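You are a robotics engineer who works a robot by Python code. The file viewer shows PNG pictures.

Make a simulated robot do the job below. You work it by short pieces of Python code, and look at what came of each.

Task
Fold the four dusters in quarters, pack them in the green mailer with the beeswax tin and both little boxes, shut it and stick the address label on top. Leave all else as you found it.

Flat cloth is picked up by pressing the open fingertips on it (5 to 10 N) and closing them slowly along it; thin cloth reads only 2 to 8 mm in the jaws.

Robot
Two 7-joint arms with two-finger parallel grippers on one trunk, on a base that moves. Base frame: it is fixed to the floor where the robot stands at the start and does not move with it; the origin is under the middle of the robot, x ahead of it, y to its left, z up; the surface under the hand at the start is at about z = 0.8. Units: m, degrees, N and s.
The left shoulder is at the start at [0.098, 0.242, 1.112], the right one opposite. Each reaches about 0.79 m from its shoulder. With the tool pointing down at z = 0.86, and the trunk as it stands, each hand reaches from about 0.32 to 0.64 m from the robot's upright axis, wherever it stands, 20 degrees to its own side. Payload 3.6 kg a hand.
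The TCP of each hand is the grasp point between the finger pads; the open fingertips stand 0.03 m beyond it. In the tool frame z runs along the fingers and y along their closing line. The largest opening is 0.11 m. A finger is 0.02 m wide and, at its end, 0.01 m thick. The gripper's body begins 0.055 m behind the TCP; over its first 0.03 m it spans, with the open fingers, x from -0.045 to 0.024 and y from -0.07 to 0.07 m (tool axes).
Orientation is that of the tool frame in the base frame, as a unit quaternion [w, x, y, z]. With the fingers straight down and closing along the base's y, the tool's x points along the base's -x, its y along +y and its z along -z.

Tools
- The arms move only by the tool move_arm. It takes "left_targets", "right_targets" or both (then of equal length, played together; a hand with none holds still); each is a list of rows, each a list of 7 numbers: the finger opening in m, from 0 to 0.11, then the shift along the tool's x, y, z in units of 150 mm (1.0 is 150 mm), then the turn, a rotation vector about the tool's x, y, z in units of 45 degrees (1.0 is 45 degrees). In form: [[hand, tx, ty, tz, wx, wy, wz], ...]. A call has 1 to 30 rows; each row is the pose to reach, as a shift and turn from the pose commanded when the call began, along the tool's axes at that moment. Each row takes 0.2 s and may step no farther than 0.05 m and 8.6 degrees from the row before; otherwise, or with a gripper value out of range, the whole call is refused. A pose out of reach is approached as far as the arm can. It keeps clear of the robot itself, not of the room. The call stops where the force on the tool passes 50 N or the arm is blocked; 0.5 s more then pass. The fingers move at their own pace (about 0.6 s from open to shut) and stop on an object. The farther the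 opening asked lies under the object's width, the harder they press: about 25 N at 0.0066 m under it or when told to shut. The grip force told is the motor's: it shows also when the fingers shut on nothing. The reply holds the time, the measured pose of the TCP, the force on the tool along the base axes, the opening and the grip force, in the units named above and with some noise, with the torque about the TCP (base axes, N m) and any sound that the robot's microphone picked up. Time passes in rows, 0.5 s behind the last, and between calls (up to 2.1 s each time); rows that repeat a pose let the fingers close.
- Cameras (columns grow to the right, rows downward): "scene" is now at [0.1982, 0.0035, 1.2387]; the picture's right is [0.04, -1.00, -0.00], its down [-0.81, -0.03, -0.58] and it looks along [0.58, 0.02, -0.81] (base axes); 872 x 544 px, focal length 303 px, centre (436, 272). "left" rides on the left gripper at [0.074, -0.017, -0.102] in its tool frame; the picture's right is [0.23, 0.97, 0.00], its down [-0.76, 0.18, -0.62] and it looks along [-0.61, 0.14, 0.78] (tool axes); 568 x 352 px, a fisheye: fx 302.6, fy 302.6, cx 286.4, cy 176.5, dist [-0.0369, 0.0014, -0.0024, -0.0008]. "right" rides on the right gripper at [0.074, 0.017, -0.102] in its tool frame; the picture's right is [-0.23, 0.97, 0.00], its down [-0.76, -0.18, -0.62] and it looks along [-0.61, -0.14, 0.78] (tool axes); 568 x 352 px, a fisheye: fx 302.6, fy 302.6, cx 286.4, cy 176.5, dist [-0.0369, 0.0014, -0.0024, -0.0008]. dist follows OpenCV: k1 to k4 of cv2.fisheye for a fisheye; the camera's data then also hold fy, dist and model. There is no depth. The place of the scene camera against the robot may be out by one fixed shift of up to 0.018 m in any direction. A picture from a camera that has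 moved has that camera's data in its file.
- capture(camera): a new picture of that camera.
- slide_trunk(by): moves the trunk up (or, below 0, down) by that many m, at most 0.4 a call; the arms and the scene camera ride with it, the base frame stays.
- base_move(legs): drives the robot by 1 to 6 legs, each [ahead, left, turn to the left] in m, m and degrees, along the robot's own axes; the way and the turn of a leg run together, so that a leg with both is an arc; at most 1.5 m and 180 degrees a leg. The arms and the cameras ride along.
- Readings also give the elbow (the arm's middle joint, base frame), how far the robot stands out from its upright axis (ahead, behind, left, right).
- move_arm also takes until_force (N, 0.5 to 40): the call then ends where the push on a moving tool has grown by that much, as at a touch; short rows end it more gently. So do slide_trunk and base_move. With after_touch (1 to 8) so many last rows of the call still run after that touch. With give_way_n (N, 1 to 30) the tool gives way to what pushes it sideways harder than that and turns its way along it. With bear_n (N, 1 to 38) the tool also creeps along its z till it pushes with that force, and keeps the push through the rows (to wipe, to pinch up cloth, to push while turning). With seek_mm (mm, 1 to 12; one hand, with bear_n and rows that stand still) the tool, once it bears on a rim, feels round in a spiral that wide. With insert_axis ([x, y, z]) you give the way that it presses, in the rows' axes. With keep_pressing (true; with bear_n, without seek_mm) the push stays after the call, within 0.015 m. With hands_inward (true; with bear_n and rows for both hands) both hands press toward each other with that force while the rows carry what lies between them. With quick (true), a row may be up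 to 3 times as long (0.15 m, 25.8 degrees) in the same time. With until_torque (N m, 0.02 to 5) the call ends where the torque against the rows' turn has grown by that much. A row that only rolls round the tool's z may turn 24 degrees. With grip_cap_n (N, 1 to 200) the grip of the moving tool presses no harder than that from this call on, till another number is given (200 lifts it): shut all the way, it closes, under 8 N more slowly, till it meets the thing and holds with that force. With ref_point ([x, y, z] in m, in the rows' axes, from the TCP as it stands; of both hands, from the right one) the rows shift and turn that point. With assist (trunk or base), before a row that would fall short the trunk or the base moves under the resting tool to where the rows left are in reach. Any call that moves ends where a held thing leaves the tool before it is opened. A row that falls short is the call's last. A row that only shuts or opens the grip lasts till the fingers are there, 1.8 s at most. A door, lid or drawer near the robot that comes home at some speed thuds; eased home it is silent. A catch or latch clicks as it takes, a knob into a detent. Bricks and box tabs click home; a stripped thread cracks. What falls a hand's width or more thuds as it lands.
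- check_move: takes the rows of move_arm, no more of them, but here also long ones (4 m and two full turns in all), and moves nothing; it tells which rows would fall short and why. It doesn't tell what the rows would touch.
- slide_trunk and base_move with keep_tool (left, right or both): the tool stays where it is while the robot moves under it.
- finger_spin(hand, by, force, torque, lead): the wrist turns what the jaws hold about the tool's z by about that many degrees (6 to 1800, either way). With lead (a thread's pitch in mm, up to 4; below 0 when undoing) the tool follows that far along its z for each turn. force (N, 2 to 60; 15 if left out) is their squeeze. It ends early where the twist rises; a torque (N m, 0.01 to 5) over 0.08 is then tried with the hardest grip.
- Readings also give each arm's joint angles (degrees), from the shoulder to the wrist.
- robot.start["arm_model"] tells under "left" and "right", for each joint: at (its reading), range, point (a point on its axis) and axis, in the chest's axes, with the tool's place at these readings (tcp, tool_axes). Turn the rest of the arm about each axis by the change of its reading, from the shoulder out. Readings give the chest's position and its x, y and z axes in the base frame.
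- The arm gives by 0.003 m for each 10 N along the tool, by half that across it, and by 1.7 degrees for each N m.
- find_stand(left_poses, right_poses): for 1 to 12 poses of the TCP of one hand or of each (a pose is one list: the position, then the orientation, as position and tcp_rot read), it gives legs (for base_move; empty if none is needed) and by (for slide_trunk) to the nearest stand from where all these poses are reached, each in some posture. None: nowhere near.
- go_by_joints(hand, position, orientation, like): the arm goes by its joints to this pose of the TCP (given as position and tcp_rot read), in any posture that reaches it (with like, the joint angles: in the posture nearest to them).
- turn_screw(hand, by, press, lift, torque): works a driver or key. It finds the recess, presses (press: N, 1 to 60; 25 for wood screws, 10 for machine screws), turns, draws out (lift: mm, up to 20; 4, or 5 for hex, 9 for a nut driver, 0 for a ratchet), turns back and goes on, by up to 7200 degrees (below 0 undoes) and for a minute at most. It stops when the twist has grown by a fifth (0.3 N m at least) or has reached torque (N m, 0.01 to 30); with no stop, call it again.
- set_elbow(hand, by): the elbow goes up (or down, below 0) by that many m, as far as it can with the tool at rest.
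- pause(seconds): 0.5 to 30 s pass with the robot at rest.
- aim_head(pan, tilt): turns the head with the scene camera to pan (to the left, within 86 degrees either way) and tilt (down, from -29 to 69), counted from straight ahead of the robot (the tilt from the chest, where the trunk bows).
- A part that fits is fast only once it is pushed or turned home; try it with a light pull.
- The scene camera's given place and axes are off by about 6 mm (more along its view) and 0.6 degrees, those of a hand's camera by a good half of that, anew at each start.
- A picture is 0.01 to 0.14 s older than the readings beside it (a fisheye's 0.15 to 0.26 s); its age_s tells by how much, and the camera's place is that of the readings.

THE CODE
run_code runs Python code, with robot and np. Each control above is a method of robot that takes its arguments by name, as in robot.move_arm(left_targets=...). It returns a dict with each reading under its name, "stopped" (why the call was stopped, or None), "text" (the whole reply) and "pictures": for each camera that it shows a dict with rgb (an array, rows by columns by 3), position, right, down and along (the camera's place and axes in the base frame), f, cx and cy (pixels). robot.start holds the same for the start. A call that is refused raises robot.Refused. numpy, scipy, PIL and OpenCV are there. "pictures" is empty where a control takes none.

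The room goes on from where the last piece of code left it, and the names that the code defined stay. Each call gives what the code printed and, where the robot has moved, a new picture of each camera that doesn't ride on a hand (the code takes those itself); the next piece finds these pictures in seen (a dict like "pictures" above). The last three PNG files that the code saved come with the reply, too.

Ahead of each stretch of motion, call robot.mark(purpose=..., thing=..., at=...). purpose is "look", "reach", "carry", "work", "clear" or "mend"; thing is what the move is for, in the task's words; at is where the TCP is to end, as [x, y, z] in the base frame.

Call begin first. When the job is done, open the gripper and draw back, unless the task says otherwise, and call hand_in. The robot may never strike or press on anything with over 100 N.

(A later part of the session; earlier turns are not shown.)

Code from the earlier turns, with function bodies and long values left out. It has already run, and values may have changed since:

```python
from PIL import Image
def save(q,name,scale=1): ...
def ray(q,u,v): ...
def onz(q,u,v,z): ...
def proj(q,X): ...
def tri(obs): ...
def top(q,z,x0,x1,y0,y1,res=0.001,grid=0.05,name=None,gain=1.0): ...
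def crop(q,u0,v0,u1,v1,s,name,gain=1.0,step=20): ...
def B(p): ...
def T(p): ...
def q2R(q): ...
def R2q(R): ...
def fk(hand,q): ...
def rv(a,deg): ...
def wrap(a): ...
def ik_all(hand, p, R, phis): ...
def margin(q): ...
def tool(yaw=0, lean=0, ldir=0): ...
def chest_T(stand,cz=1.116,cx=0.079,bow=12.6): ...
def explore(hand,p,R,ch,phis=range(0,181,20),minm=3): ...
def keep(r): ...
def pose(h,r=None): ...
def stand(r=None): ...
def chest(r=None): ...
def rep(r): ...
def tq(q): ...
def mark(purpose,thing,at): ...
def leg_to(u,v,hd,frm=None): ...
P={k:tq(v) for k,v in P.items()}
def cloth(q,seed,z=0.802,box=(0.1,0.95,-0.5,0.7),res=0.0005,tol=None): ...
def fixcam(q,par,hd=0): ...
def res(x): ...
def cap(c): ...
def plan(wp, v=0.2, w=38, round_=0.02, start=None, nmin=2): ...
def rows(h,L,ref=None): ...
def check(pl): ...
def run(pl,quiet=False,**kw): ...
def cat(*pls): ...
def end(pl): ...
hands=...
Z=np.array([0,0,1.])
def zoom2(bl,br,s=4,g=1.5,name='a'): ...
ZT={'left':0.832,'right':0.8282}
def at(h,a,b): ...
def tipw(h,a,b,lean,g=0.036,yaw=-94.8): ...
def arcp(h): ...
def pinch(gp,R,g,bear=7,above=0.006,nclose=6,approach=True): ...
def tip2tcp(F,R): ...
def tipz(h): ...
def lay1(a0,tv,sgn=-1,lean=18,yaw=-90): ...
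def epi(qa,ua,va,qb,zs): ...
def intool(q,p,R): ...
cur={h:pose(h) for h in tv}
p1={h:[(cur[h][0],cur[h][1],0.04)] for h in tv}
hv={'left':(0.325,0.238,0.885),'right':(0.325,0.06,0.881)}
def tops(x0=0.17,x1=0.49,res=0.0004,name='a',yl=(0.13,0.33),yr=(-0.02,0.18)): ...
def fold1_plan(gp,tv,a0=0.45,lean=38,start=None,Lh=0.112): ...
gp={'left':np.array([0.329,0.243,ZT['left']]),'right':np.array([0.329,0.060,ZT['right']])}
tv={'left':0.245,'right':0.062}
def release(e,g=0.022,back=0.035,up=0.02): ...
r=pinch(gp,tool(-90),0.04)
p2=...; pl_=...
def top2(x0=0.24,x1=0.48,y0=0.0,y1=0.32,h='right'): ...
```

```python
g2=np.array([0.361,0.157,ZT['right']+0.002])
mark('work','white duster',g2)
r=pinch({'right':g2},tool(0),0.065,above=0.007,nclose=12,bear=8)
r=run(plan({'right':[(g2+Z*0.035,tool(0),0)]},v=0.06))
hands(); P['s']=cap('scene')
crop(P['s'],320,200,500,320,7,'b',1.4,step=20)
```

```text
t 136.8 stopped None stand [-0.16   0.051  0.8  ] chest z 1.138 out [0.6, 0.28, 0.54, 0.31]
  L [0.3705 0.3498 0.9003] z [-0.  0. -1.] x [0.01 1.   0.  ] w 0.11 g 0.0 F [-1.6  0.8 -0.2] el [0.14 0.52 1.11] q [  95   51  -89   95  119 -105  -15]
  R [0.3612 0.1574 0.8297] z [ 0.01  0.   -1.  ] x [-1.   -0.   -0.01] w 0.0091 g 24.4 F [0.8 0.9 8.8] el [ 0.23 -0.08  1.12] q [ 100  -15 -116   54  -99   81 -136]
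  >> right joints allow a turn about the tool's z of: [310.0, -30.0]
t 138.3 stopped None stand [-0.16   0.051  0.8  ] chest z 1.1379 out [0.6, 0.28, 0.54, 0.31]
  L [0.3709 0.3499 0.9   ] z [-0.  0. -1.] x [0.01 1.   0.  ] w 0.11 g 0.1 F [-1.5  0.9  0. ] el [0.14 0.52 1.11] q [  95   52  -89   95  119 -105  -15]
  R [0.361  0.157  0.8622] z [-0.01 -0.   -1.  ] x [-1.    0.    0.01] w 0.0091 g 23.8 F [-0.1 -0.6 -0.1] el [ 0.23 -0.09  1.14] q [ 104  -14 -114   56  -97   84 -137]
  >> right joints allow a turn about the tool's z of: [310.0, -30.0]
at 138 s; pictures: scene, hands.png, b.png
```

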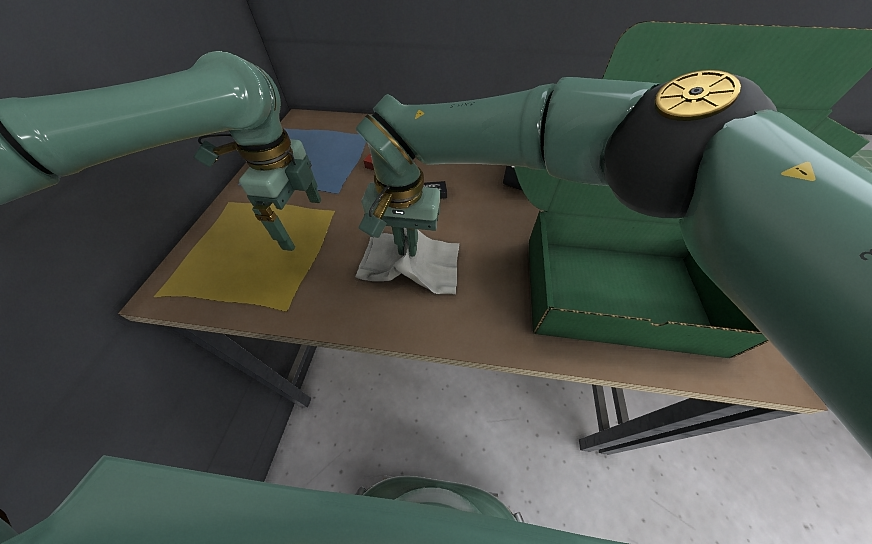

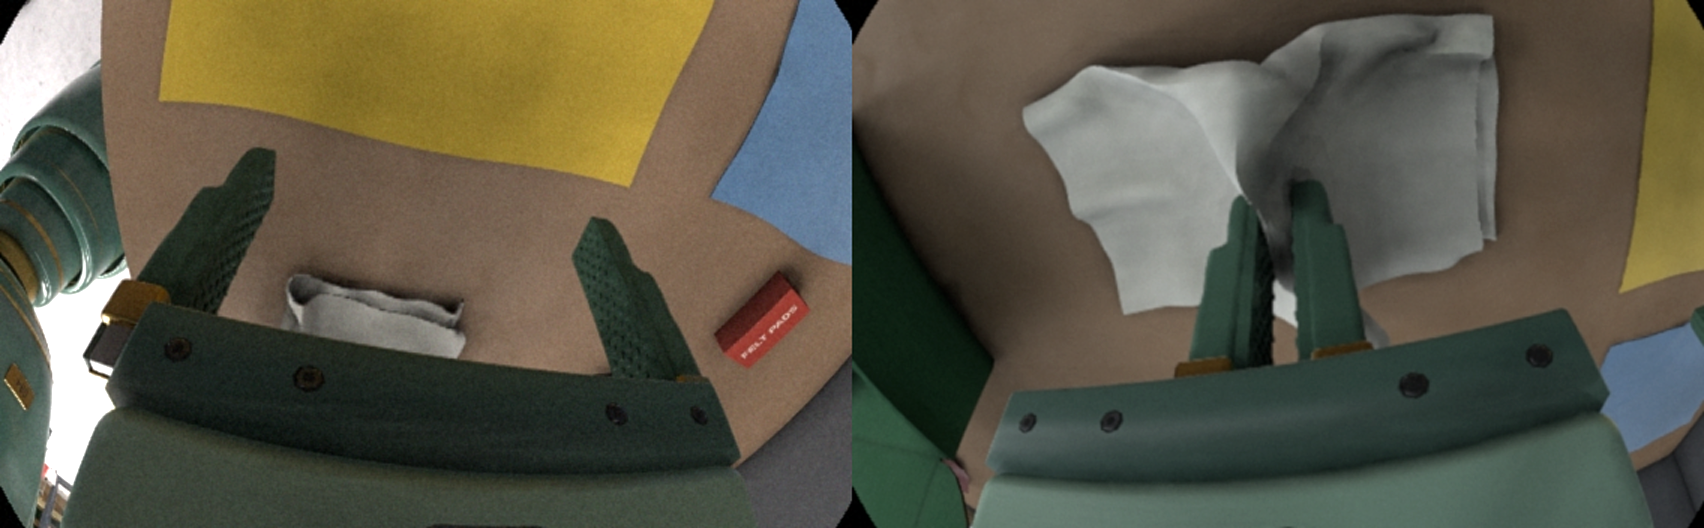

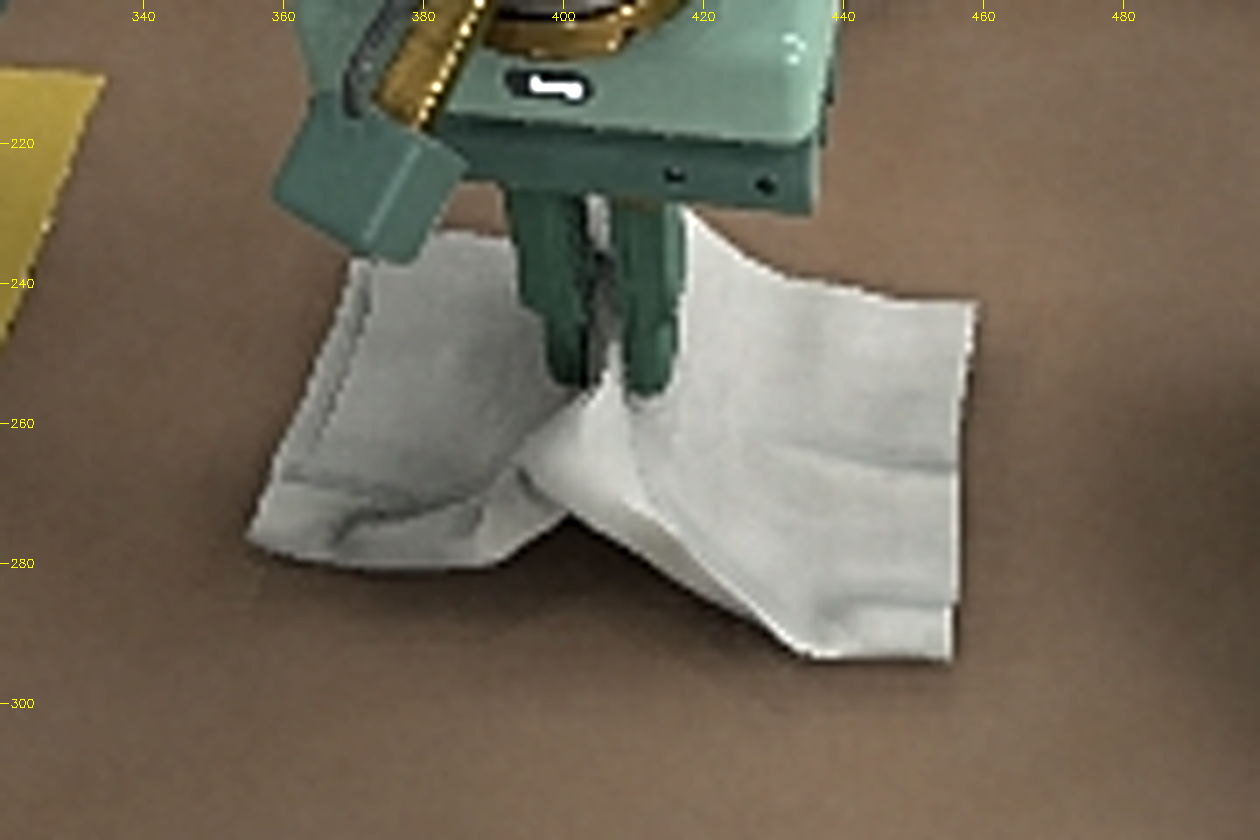

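```python
old={k:P[k] for k in ('left','right','s')}
r=run(plan({'right':[(g2+Z*0.058,tool(0),0)]},v=0.06))
hands(); P['s']=cap('scene')
ims=[top(q,0.803,0.27,0.45,0.14,0.30,res=0.0004,grid=0.02,gain=1.4) for q in (old['right'],P['right'],old['left'],P['left'])]
Image.fromarray(np.concatenate(ims,1)).save('a.png')
crop(P['s'],320,200,500,320,7,'b',1.4,step=20)
```

```text
t 139.5 stopped None stand [-0.16   0.051  0.8  ] chest z 1.1379 out [0.6, 0.28, 0.54, 0.3]
  L [0.3709 0.3498 0.9   ] z [-0.  0. -1.] x [0.01 1.   0.  ] w 0.11 g 0.0 F [-1.4  0.7 -0.1] el [0.14 0.52 1.11] q [  95   51  -89   95  119 -105  -15]
  R [0.3611 0.1563 0.8879] z [ 0.  0. -1.] x [-1.  0. -0.] w 0.0091 g 23.9 F [-0.1 -0.1  0.3] el [ 0.23 -0.09  1.16] q [ 108  -13 -113   59  -97   86 -137]
  >> right joints allow a turn about the tool's z of: [310.0, -30.0]
at 140 s; pictures: scene, hands.png, a.png, b.png
```

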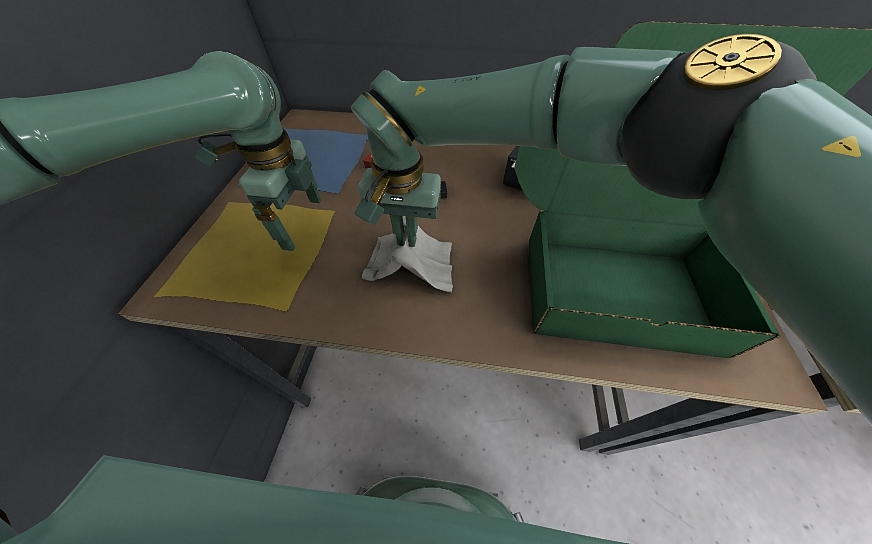

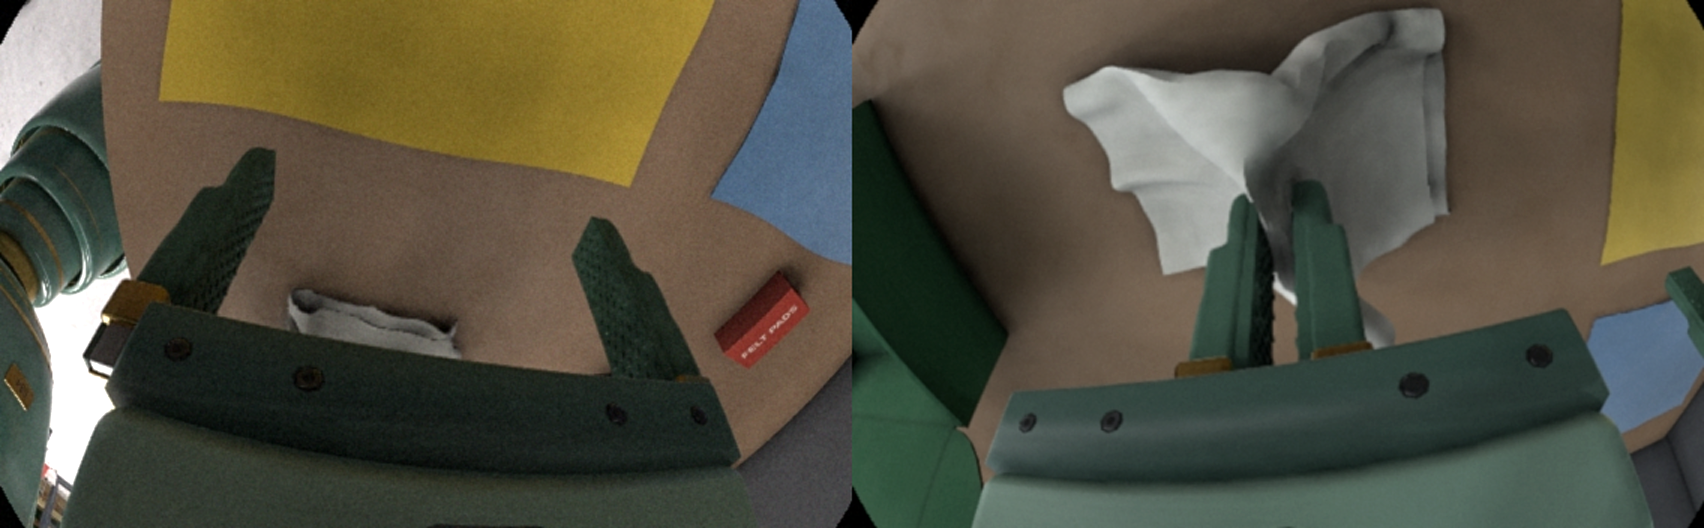

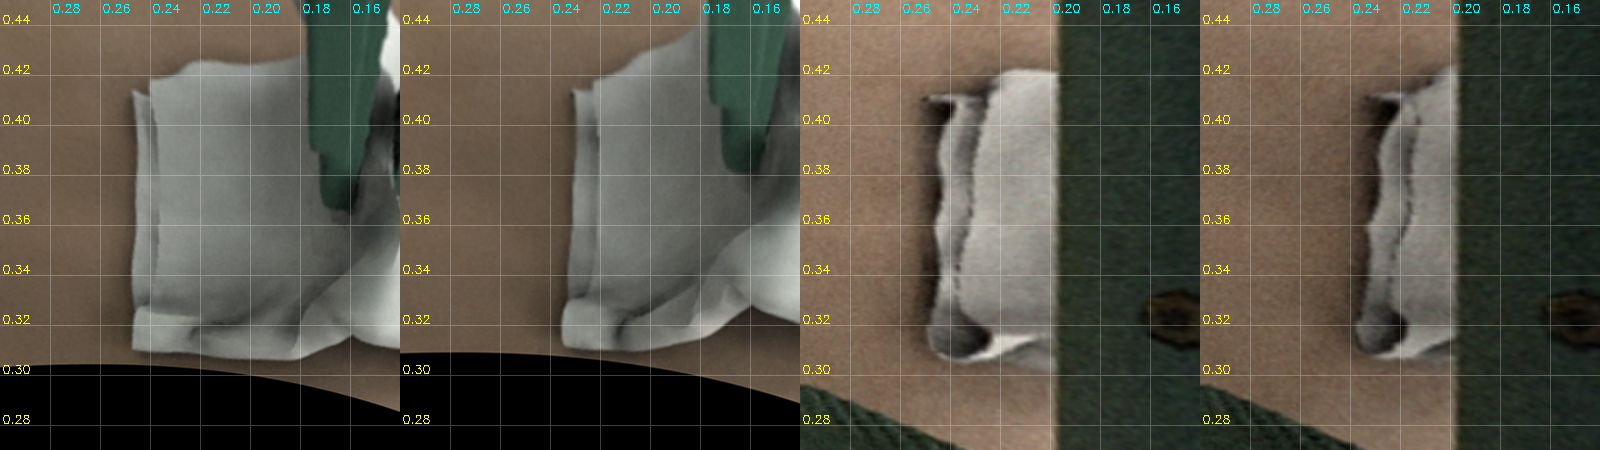

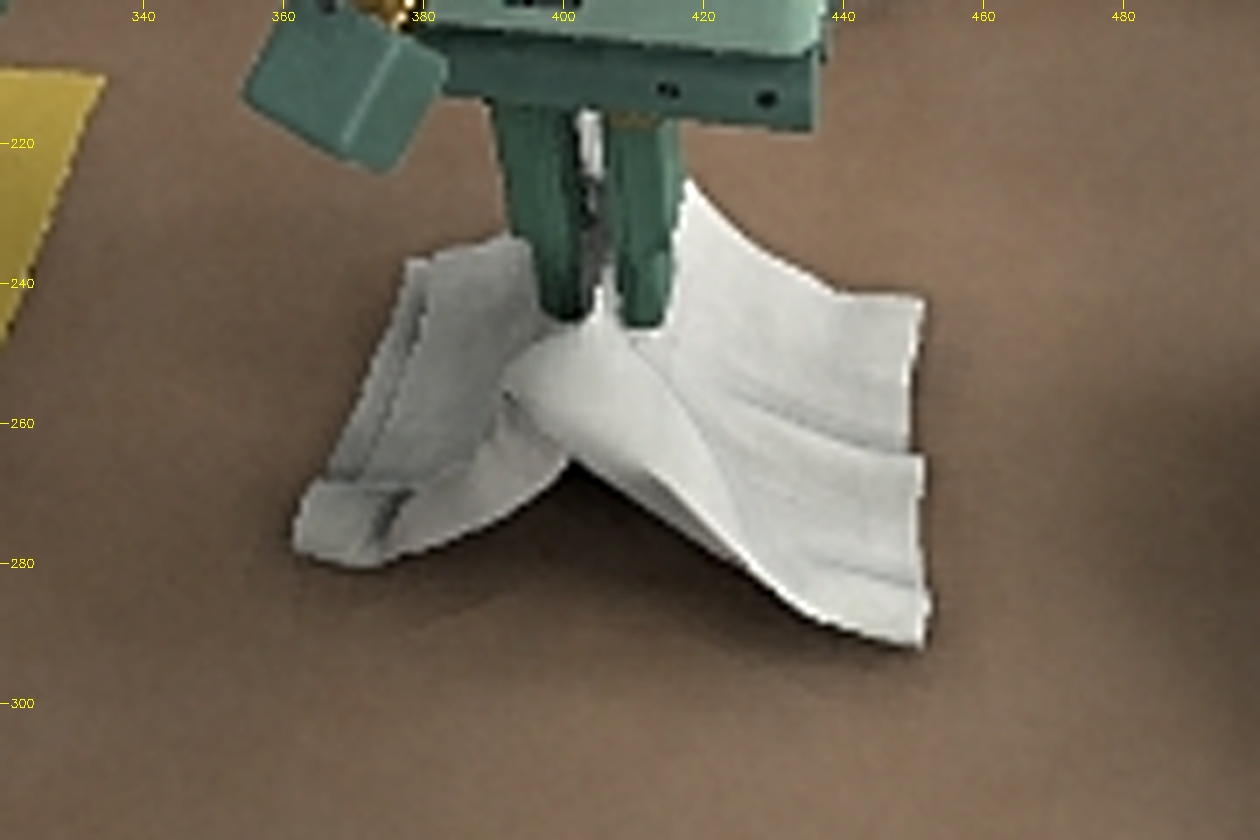

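```python
r=run(plan({'right':[(g2+[0,-0.01,0.085],tool(0),0)]},v=0.08))
hands(); P['s']=cap('scene')
crop(P['s'],320,190,500,310,7,'b',1.4,step=20)
```

```text
t 140.9 stopped None stand [-0.16   0.051  0.8  ] chest z 1.1379 out [0.6, 0.28, 0.54, 0.3]
  L [0.3709 0.3499 0.8998] z [-0. -0. -1.] x [ 0.01  1.   -0.  ] w 0.11 g 0.0 F [-1.4  0.8 -0.3] el [0.14 0.52 1.11] q [  95   52  -89   95  119 -105  -15]
  R [0.3611 0.147  0.9156] z [-0.   -0.01 -1.  ] x [-1.  0.  0.] w 0.0091 g 24.2 F [ 0.2 -0.6 -0.1] el [ 0.23 -0.1   1.18] q [ 111  -11 -112   61  -95   89 -138]
  >> right joints allow a turn about the tool's z of: [310.0, -30.0]
at 141 s; pictures: scene, hands.png, b.png
```

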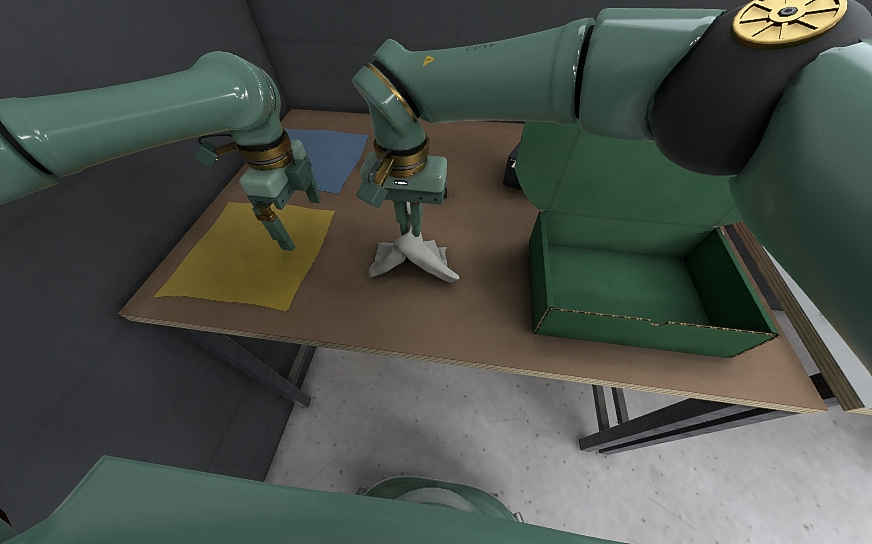

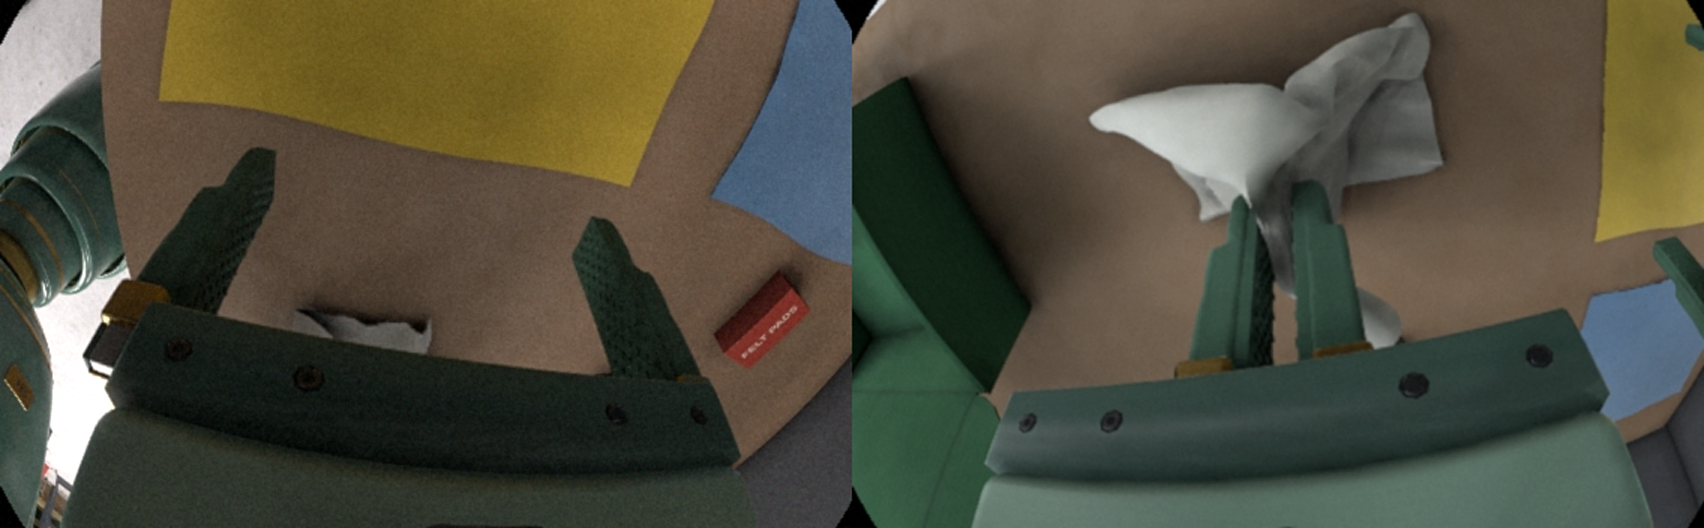

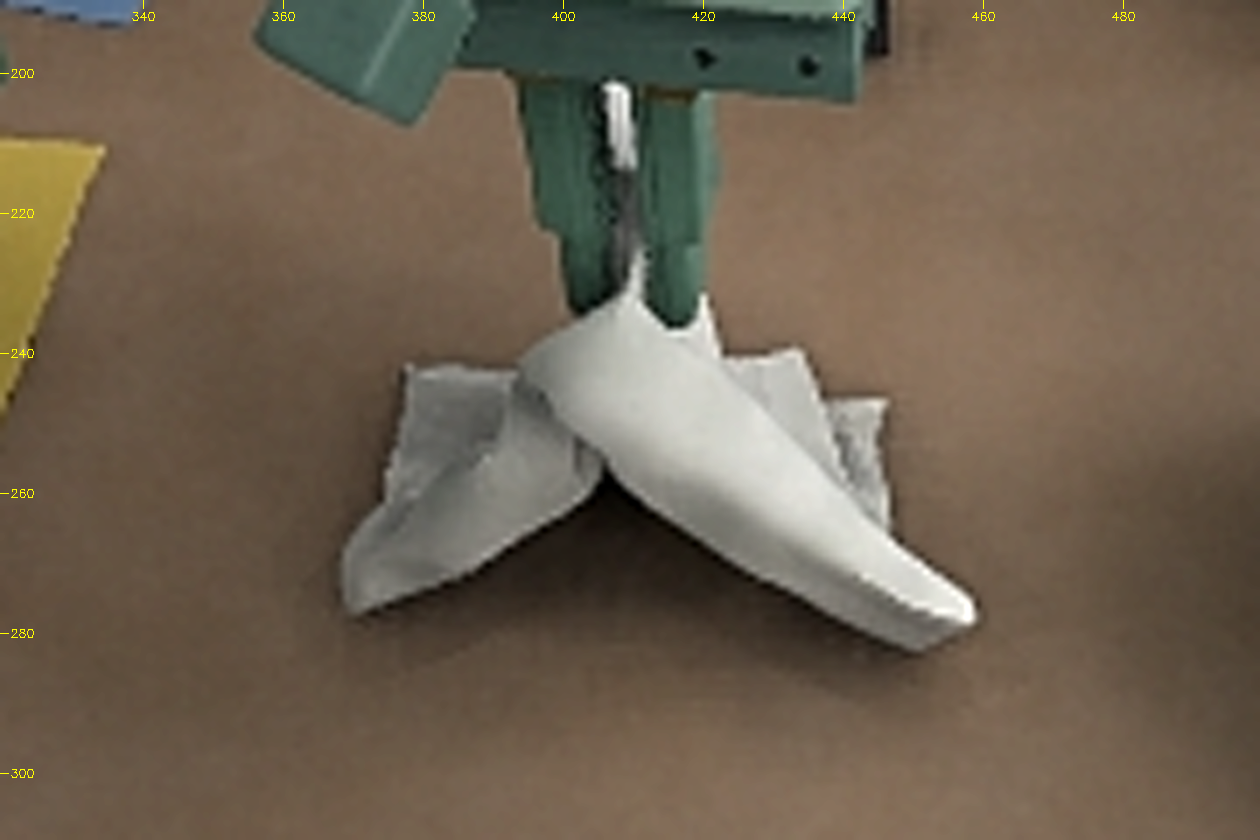

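```python
mark('mend','white duster',g2+Z*0.004)
r=run(plan({'right':[(g2+[0,0,0.05],tool(0),0),(g2+[0,0,0.004],tool(0),0)]},v=0.08))
hands(); P['s']=cap('scene')
crop(P['s'],320,200,500,320,7,'b',1.4,step=20)
crop(P['right'],220,80,360,260,5,'a',1.8,step=20)
```

```text
t 142.7 stopped None stand [-0.16   0.051  0.8  ] chest z 1.1379 out [0.6, 0.28, 0.54, 0.31]
  L [0.3709 0.3498 0.9   ] z [-0.  0. -1.] x [0.01 1.   0.  ] w 0.11 g 0.1 F [-1.6  0.8 -0.3] el [0.14 0.52 1.11] q [  95   52  -89   95  119 -105  -15]
  R [0.3614 0.1575 0.8345] z [ 0.  0. -1.] x [-1.  0. -0.] w 0.0091 g 24.4 F [ 0.4 -0.5  2.3] el [ 0.23 -0.08  1.12] q [ 101  -15 -116   54  -98   82 -137]
  >> right joints allow a turn about the tool's z of: [310.0, -30.0]
at 143 s; pictures: scene, hands.png, b.png, a.png
```

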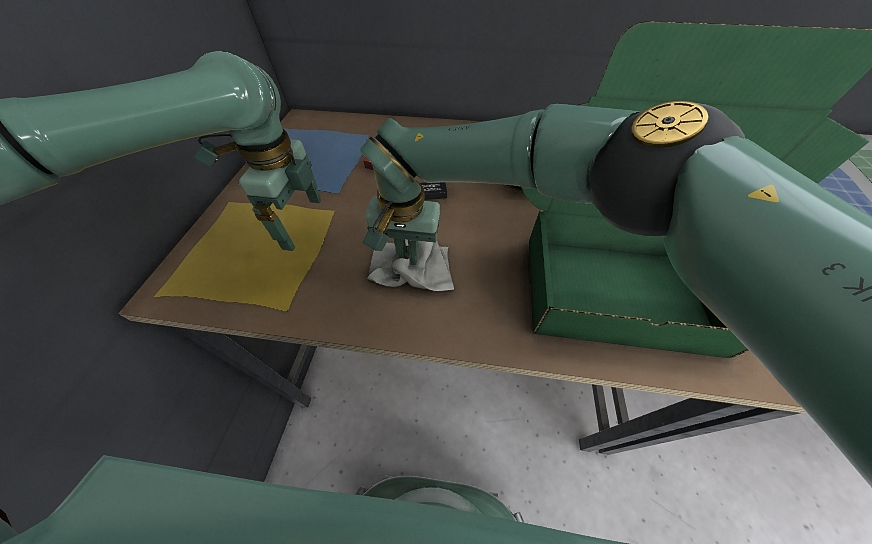

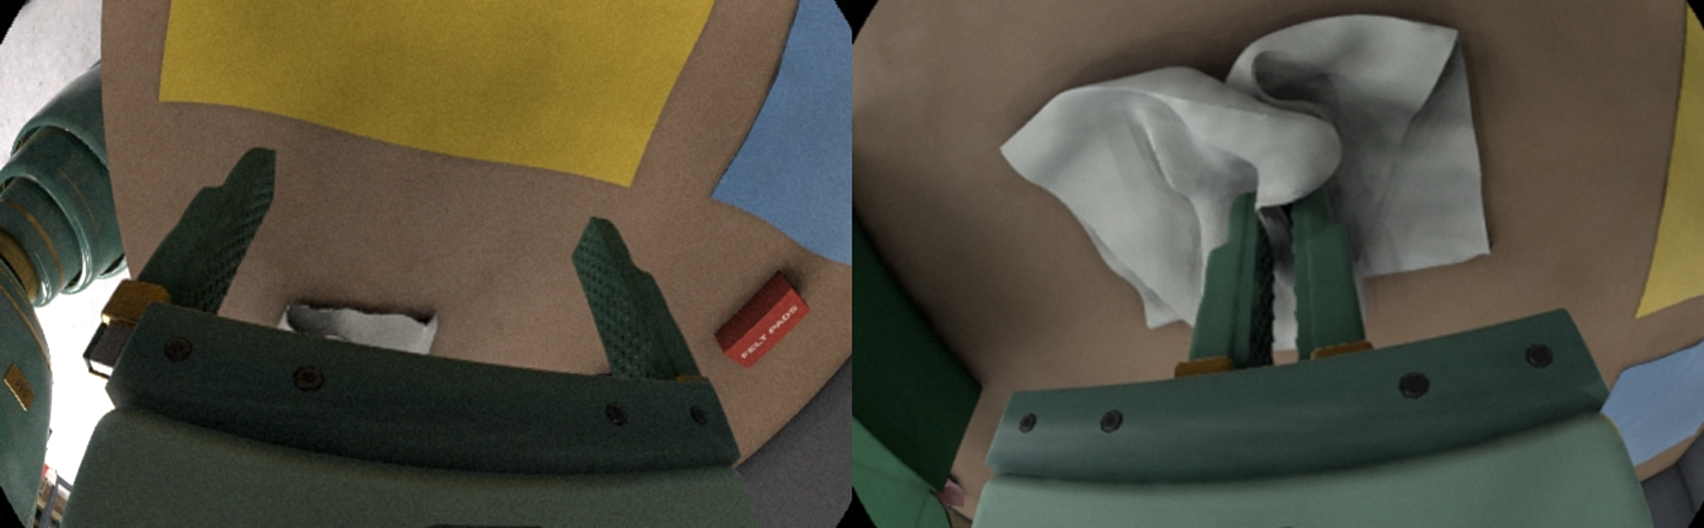

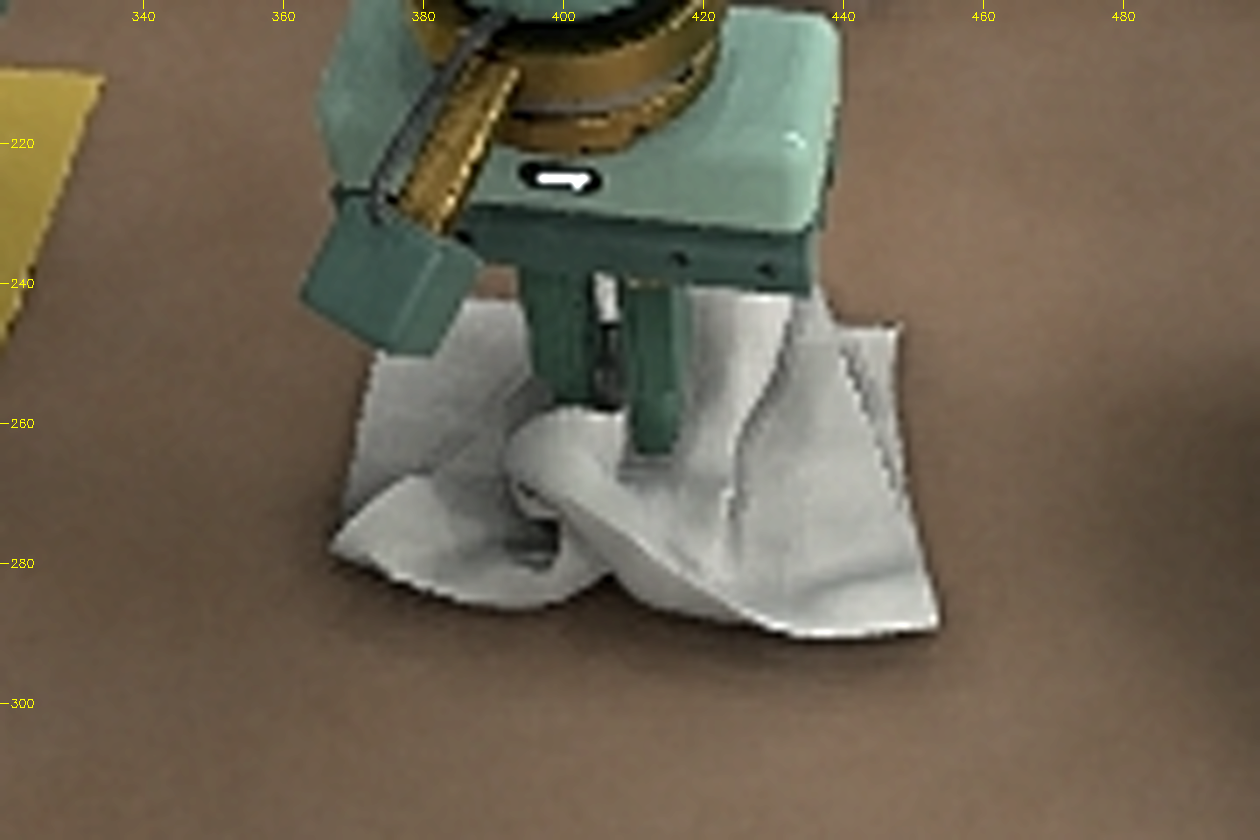

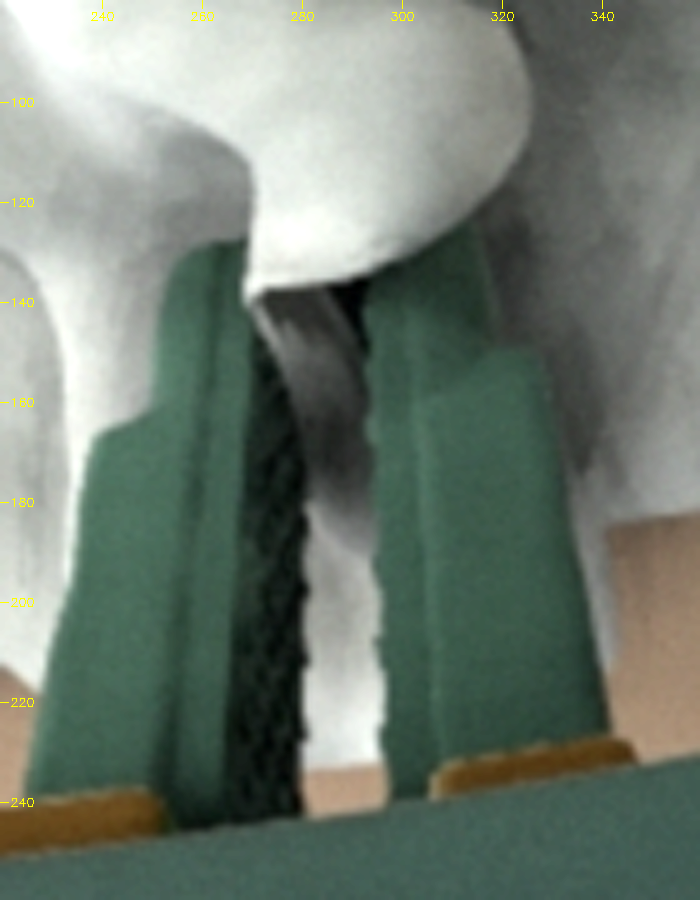

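```python
e1=onz(P['s'],367,277,0.808); e2=onz(P['s'],453,289,0.808); print(e1,e2)
pr,Rr=pose('right')
p1={'right':[(pr+Z*0.002,Rr,0.03)],'left':[(*pose('left'),0.04)]}
p2=plan({'right':[(pr+Z*0.06,None,0.03),((0.335,0.08,0.91),tool(-55),0.035),((0.318,0.07,0.89),tool(-90),0.035)],
         'left':[((0.365,0.34,0.90),None,0.035),((0.345,0.29,0.90),None,0.035),((0.33,0.26,0.895),None,0.035)]},v=0.15,round_=0.012)
mark('mend','white duster',(0.325,0.16,0.89))
run(cat(p1,p2)); hands(); P['s']=cap('scene'); tops(0.24,0.46)
```

```text
[0.3112 0.2246 0.808 ] [0.3062 0.067  0.808 ]
t 146.6 stopped None stand [-0.16   0.051  0.8  ] chest z 1.1379 out [0.55, 0.28, 0.51, 0.31]
  L [0.3309 0.2597 0.8949] z [-0.  0. -1.] x [0.01 1.   0.  ] w 0.0354 g 0.0 F [-1.4  0.9  0. ] el [0.17 0.5  1.11] q [  96   45  -92  106  117 -104    3]
  R [0.3177 0.0701 0.8891] z [-0.  0. -1.] x [0. 1. 0.] w 0.0351 g 0.0 F [ 0.3 -0.8 -0.1] el [ 0.24 -0.19  1.17] q [ 110    7 -111   90 -104   83  -34]
  >> left joints allow a turn about the tool's z of: [200.0, -190.0]
  >> right joints allow a turn about the tool's z of: [230.0, -140.0]
at 147 s; pictures: scene, hands.png, a.png
```

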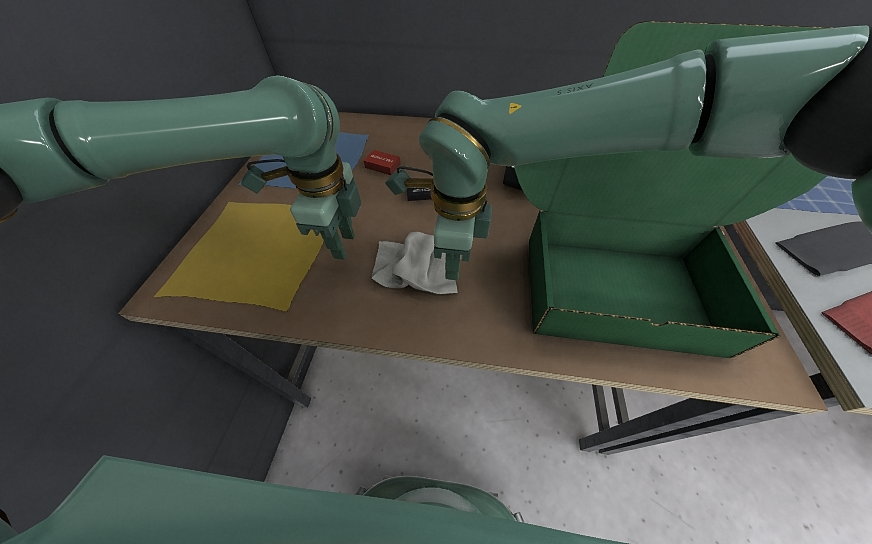

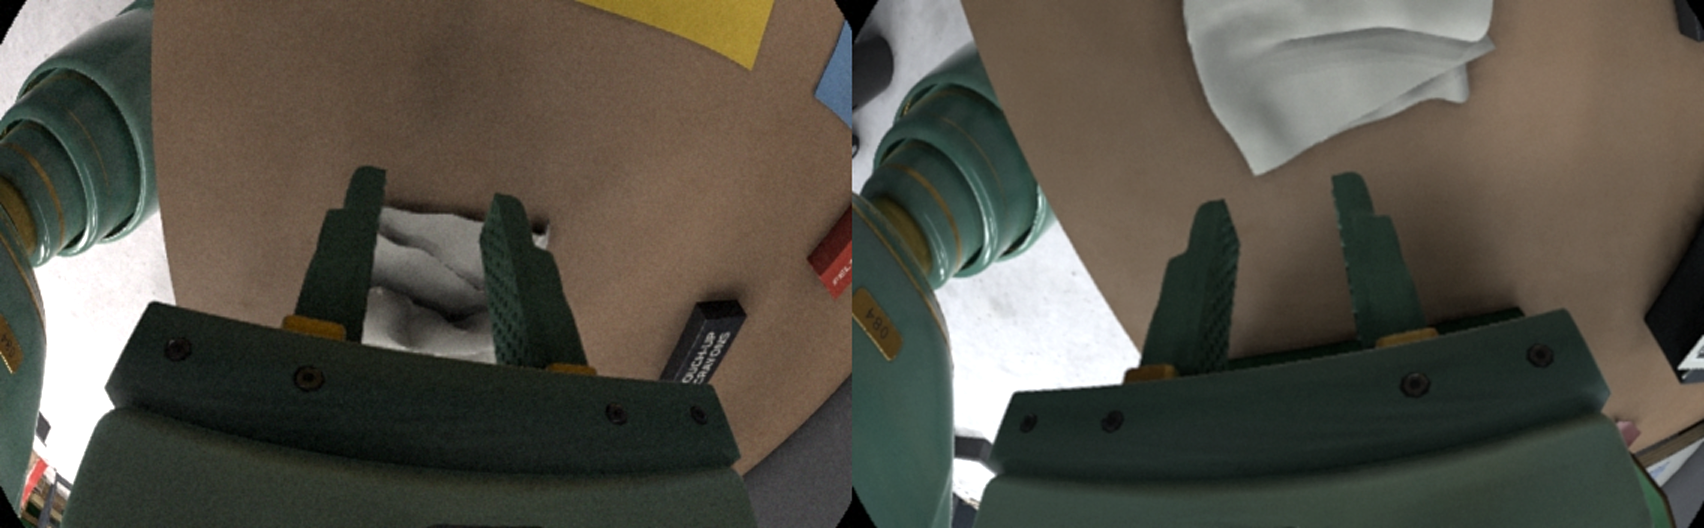

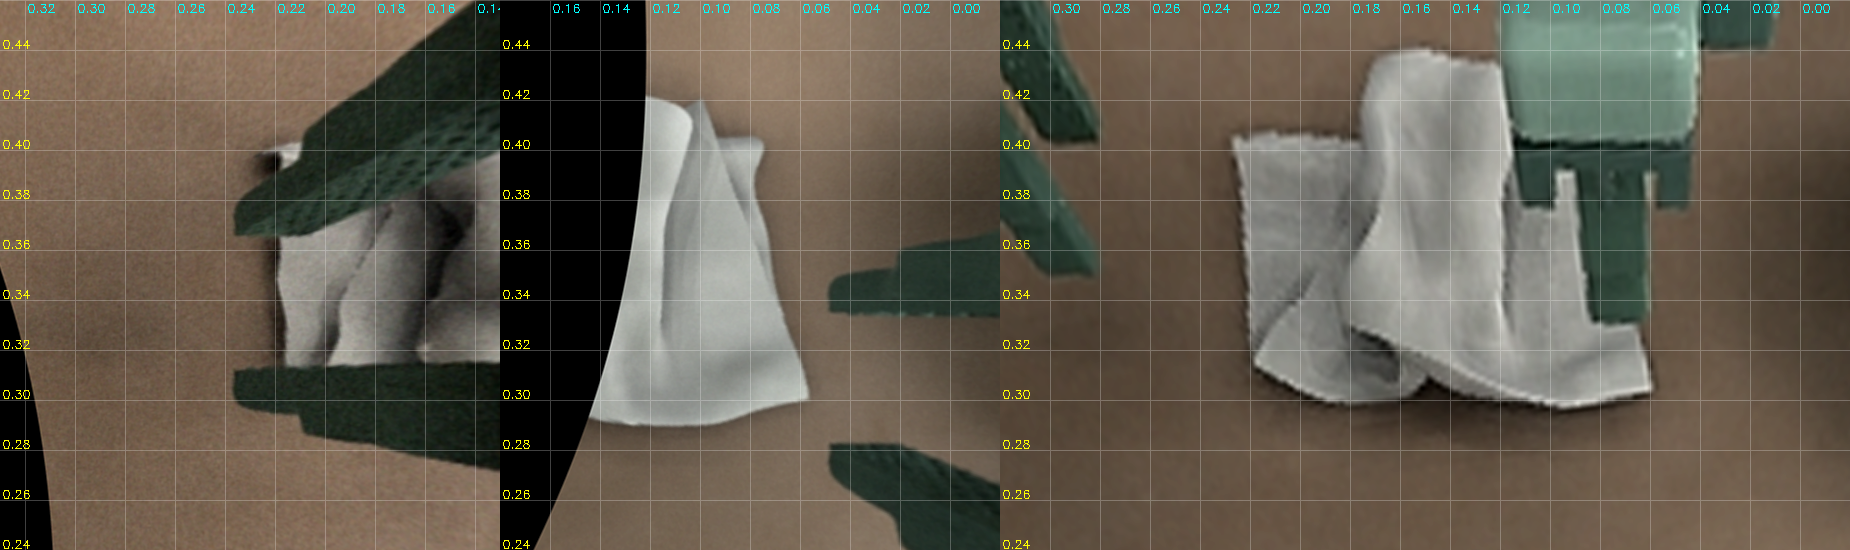

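```python
Rq=tool(-90,18,90)
gl=np.array([0.308,0.203,ZT['left']+0.001])
ct=np.array([0.305,0.066,tipz('right')+0.001]); gr=ct+Rq[:,0]*0.01-Rq[:,2]*0.03
mark('mend','white duster',(gl+gr)/2)
run(plan({'left':[(gl+Z*0.035,tool(-90),0.035),(gl+Z*0.007,None,0.035)],'right':[(gr-Rq[:,2]*0.035,Rq,0.035),(gr-Rq[:,2]*0.007,Rq,0.035)]},v=0.12,round_=0.008),quiet=True)
r=pinch({'left':gl,'right':gr},None,0.035,bear=5,nclose=4,approach=False)
pl,Rl=pose('left'); pr,Rr=pose('right')
pl_=plan({'left':[(pl+[0,0.01,0.02],None,0),((0.33,0.255,0.90),None,0),((0.40,0.258,0.975),tool(-90,8,0),0)],
          'right':[(pr+[0,-0.003,0.02],None,0),((0.33,0.06,0.896),tool(-90,5,90),0),((0.40,0.055,0.971),tool(-90,8,0),0)]},v=0.12,round_=0.01)
run(pl_); hands(); P['s']=cap('scene')
crop(P['s'],300,150,520,320,5,'b',1.4,step=20)
```

```text
t 155.6 stopped None stand [-0.16   0.051  0.8  ] chest z 1.138 out [0.52, 0.28, 0.47, 0.38]
  L [0.3078 0.2019 0.8328] z [ 0.  0. -1.] x [-0.  1.  0.] w 0.0031 g 6.6 F [-2.4  1.6  5.9] el [0.18 0.46 1.07] q [ 89  36 -95 106 106 -98  10]
  R [0.3045 0.0665 0.8307] z [ 0.01  0.31 -0.95] x [-0.    0.95  0.31] w 0.0 g 10.8 F [-0.2 -0.6  3.9] el [ 0.24 -0.26  1.1 ] q [  97   18 -108   98 -111   64  -26]
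  >> left joints allow a turn about the tool's z of: [190.0, -170.0]
  >> right joints allow a turn about the tool's z of: [230.0, -150.0]
t 158.1 stopped None stand [-0.16   0.051  0.8  ] chest z 1.1379 out [0.61, 0.28, 0.49, 0.32]
  L [0.4002 0.2593 0.9733] z [ 0.14 -0.   -0.99] x [-0.  1. -0.] w 0.0031 g 6.3 F [-1.6  0.6 -0.6] el [0.18 0.48 1.14] q [ 103   40  -88   95  120 -107   -2]
  R [0.401  0.0552 0.9691] z [ 0.13 -0.   -0.99] x [-0.  1. -0.] w 0.0 g 10.7 F [ 0.6 -0.8  0.4] el [ 0.24 -0.19  1.21] q [ 118    6 -110   77 -103   88  -48]
  >> left joints allow a turn about the tool's z of: [200.0, -200.0]
  >> right joints allow a turn about the tool's z of: [240.0, -120.0]
at 159 s; pictures: scene, hands.png, b.png
```

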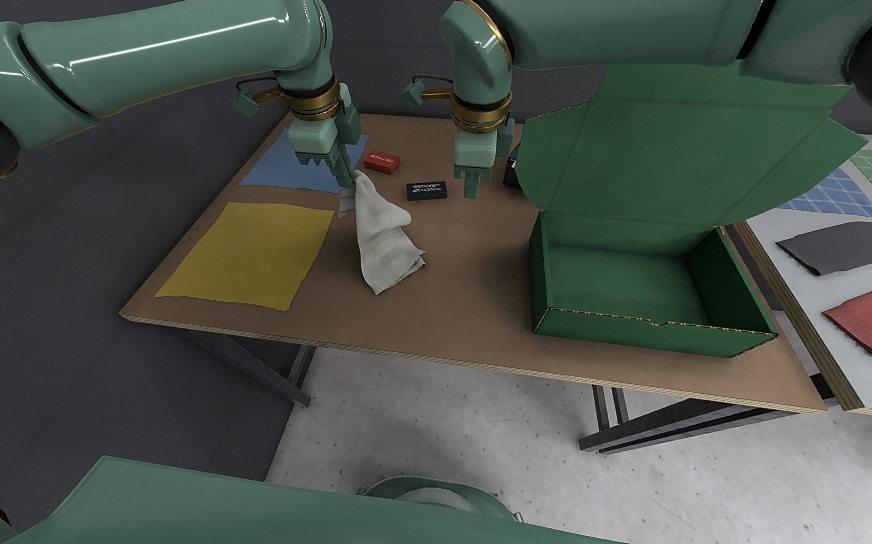

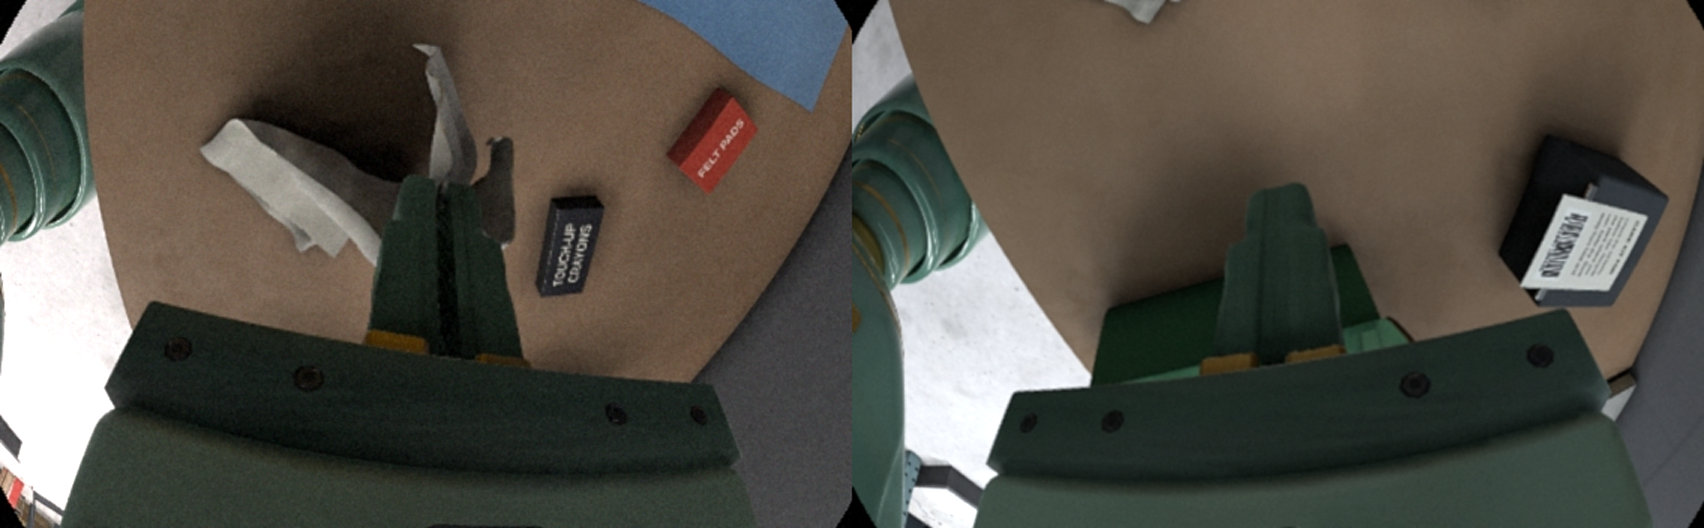

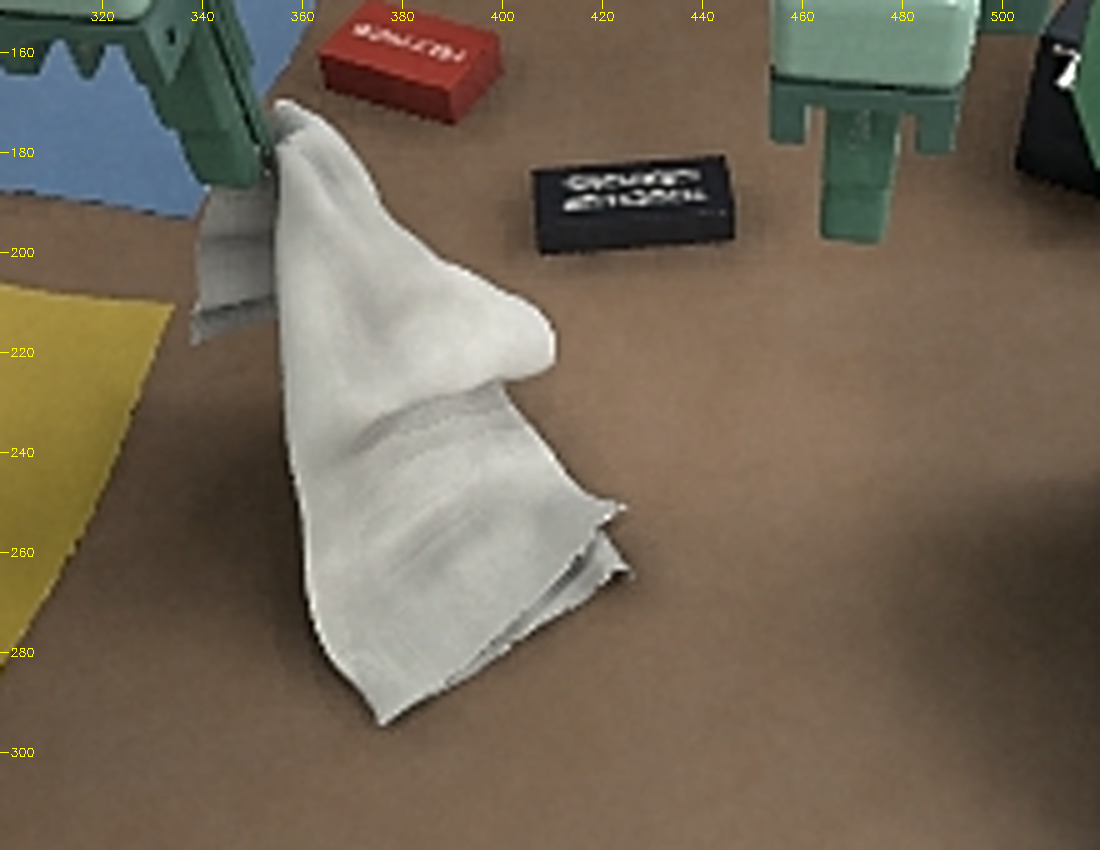

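```python
e2=onz(P['s'],376,294,0.805); e2b=onz(P['s'],362,275,0.812); print(e2,e2b)
pl_=plan({'left':[((0.415,0.30,0.955),tool(-100,6,0),0),((0.425,0.315,0.94),tool(-115,0,0),0)],
          'right':[((0.33,0.11,0.94),tool(-115),0.04),((0.285,0.165,0.90),tool(-135),0.04)]},v=0.15,round_=0.012)
if check(pl_):
    mark('mend','white duster',(0.285,0.165,0.90))
    run(pl_); hands(); P['s']=cap('scene'); top2(0.22,0.46,0.06,0.34)
```

```text
[0.2799 0.2002 0.805 ] [0.3118 0.2332 0.812 ]
check: 8 rows every row is in reach
t 161.8 stopped None stand [-0.16   0.051  0.8  ] chest z 1.1379 out [0.65, 0.28, 0.49, 0.3]
  L [0.4243 0.3148 0.9397] z [ 0.  0. -1.] x [0.42 0.91 0.  ] w 0.0031 g 6.4 F [-1.8  0.9 -0.2] el [0.18 0.47 1.12] q [  97   40  -84   80  123 -114  -38]
  R [0.2848 0.1658 0.8992] z [-0.  0. -1.] x [0.71 0.7  0.  ] w 0.04 g 0.1 F [ 0.3 -0.4  0.4] el [ 0.23 -0.11  1.16] q [ 108   -9 -106   79 -106   88   15]
  >> left joints allow a turn about the tool's z of: [160.0, -240.0]
  >> right joints allow a turn about the tool's z of: [180.0, -180.0]
at 162 s; pictures: scene, hands.png, a.png
```

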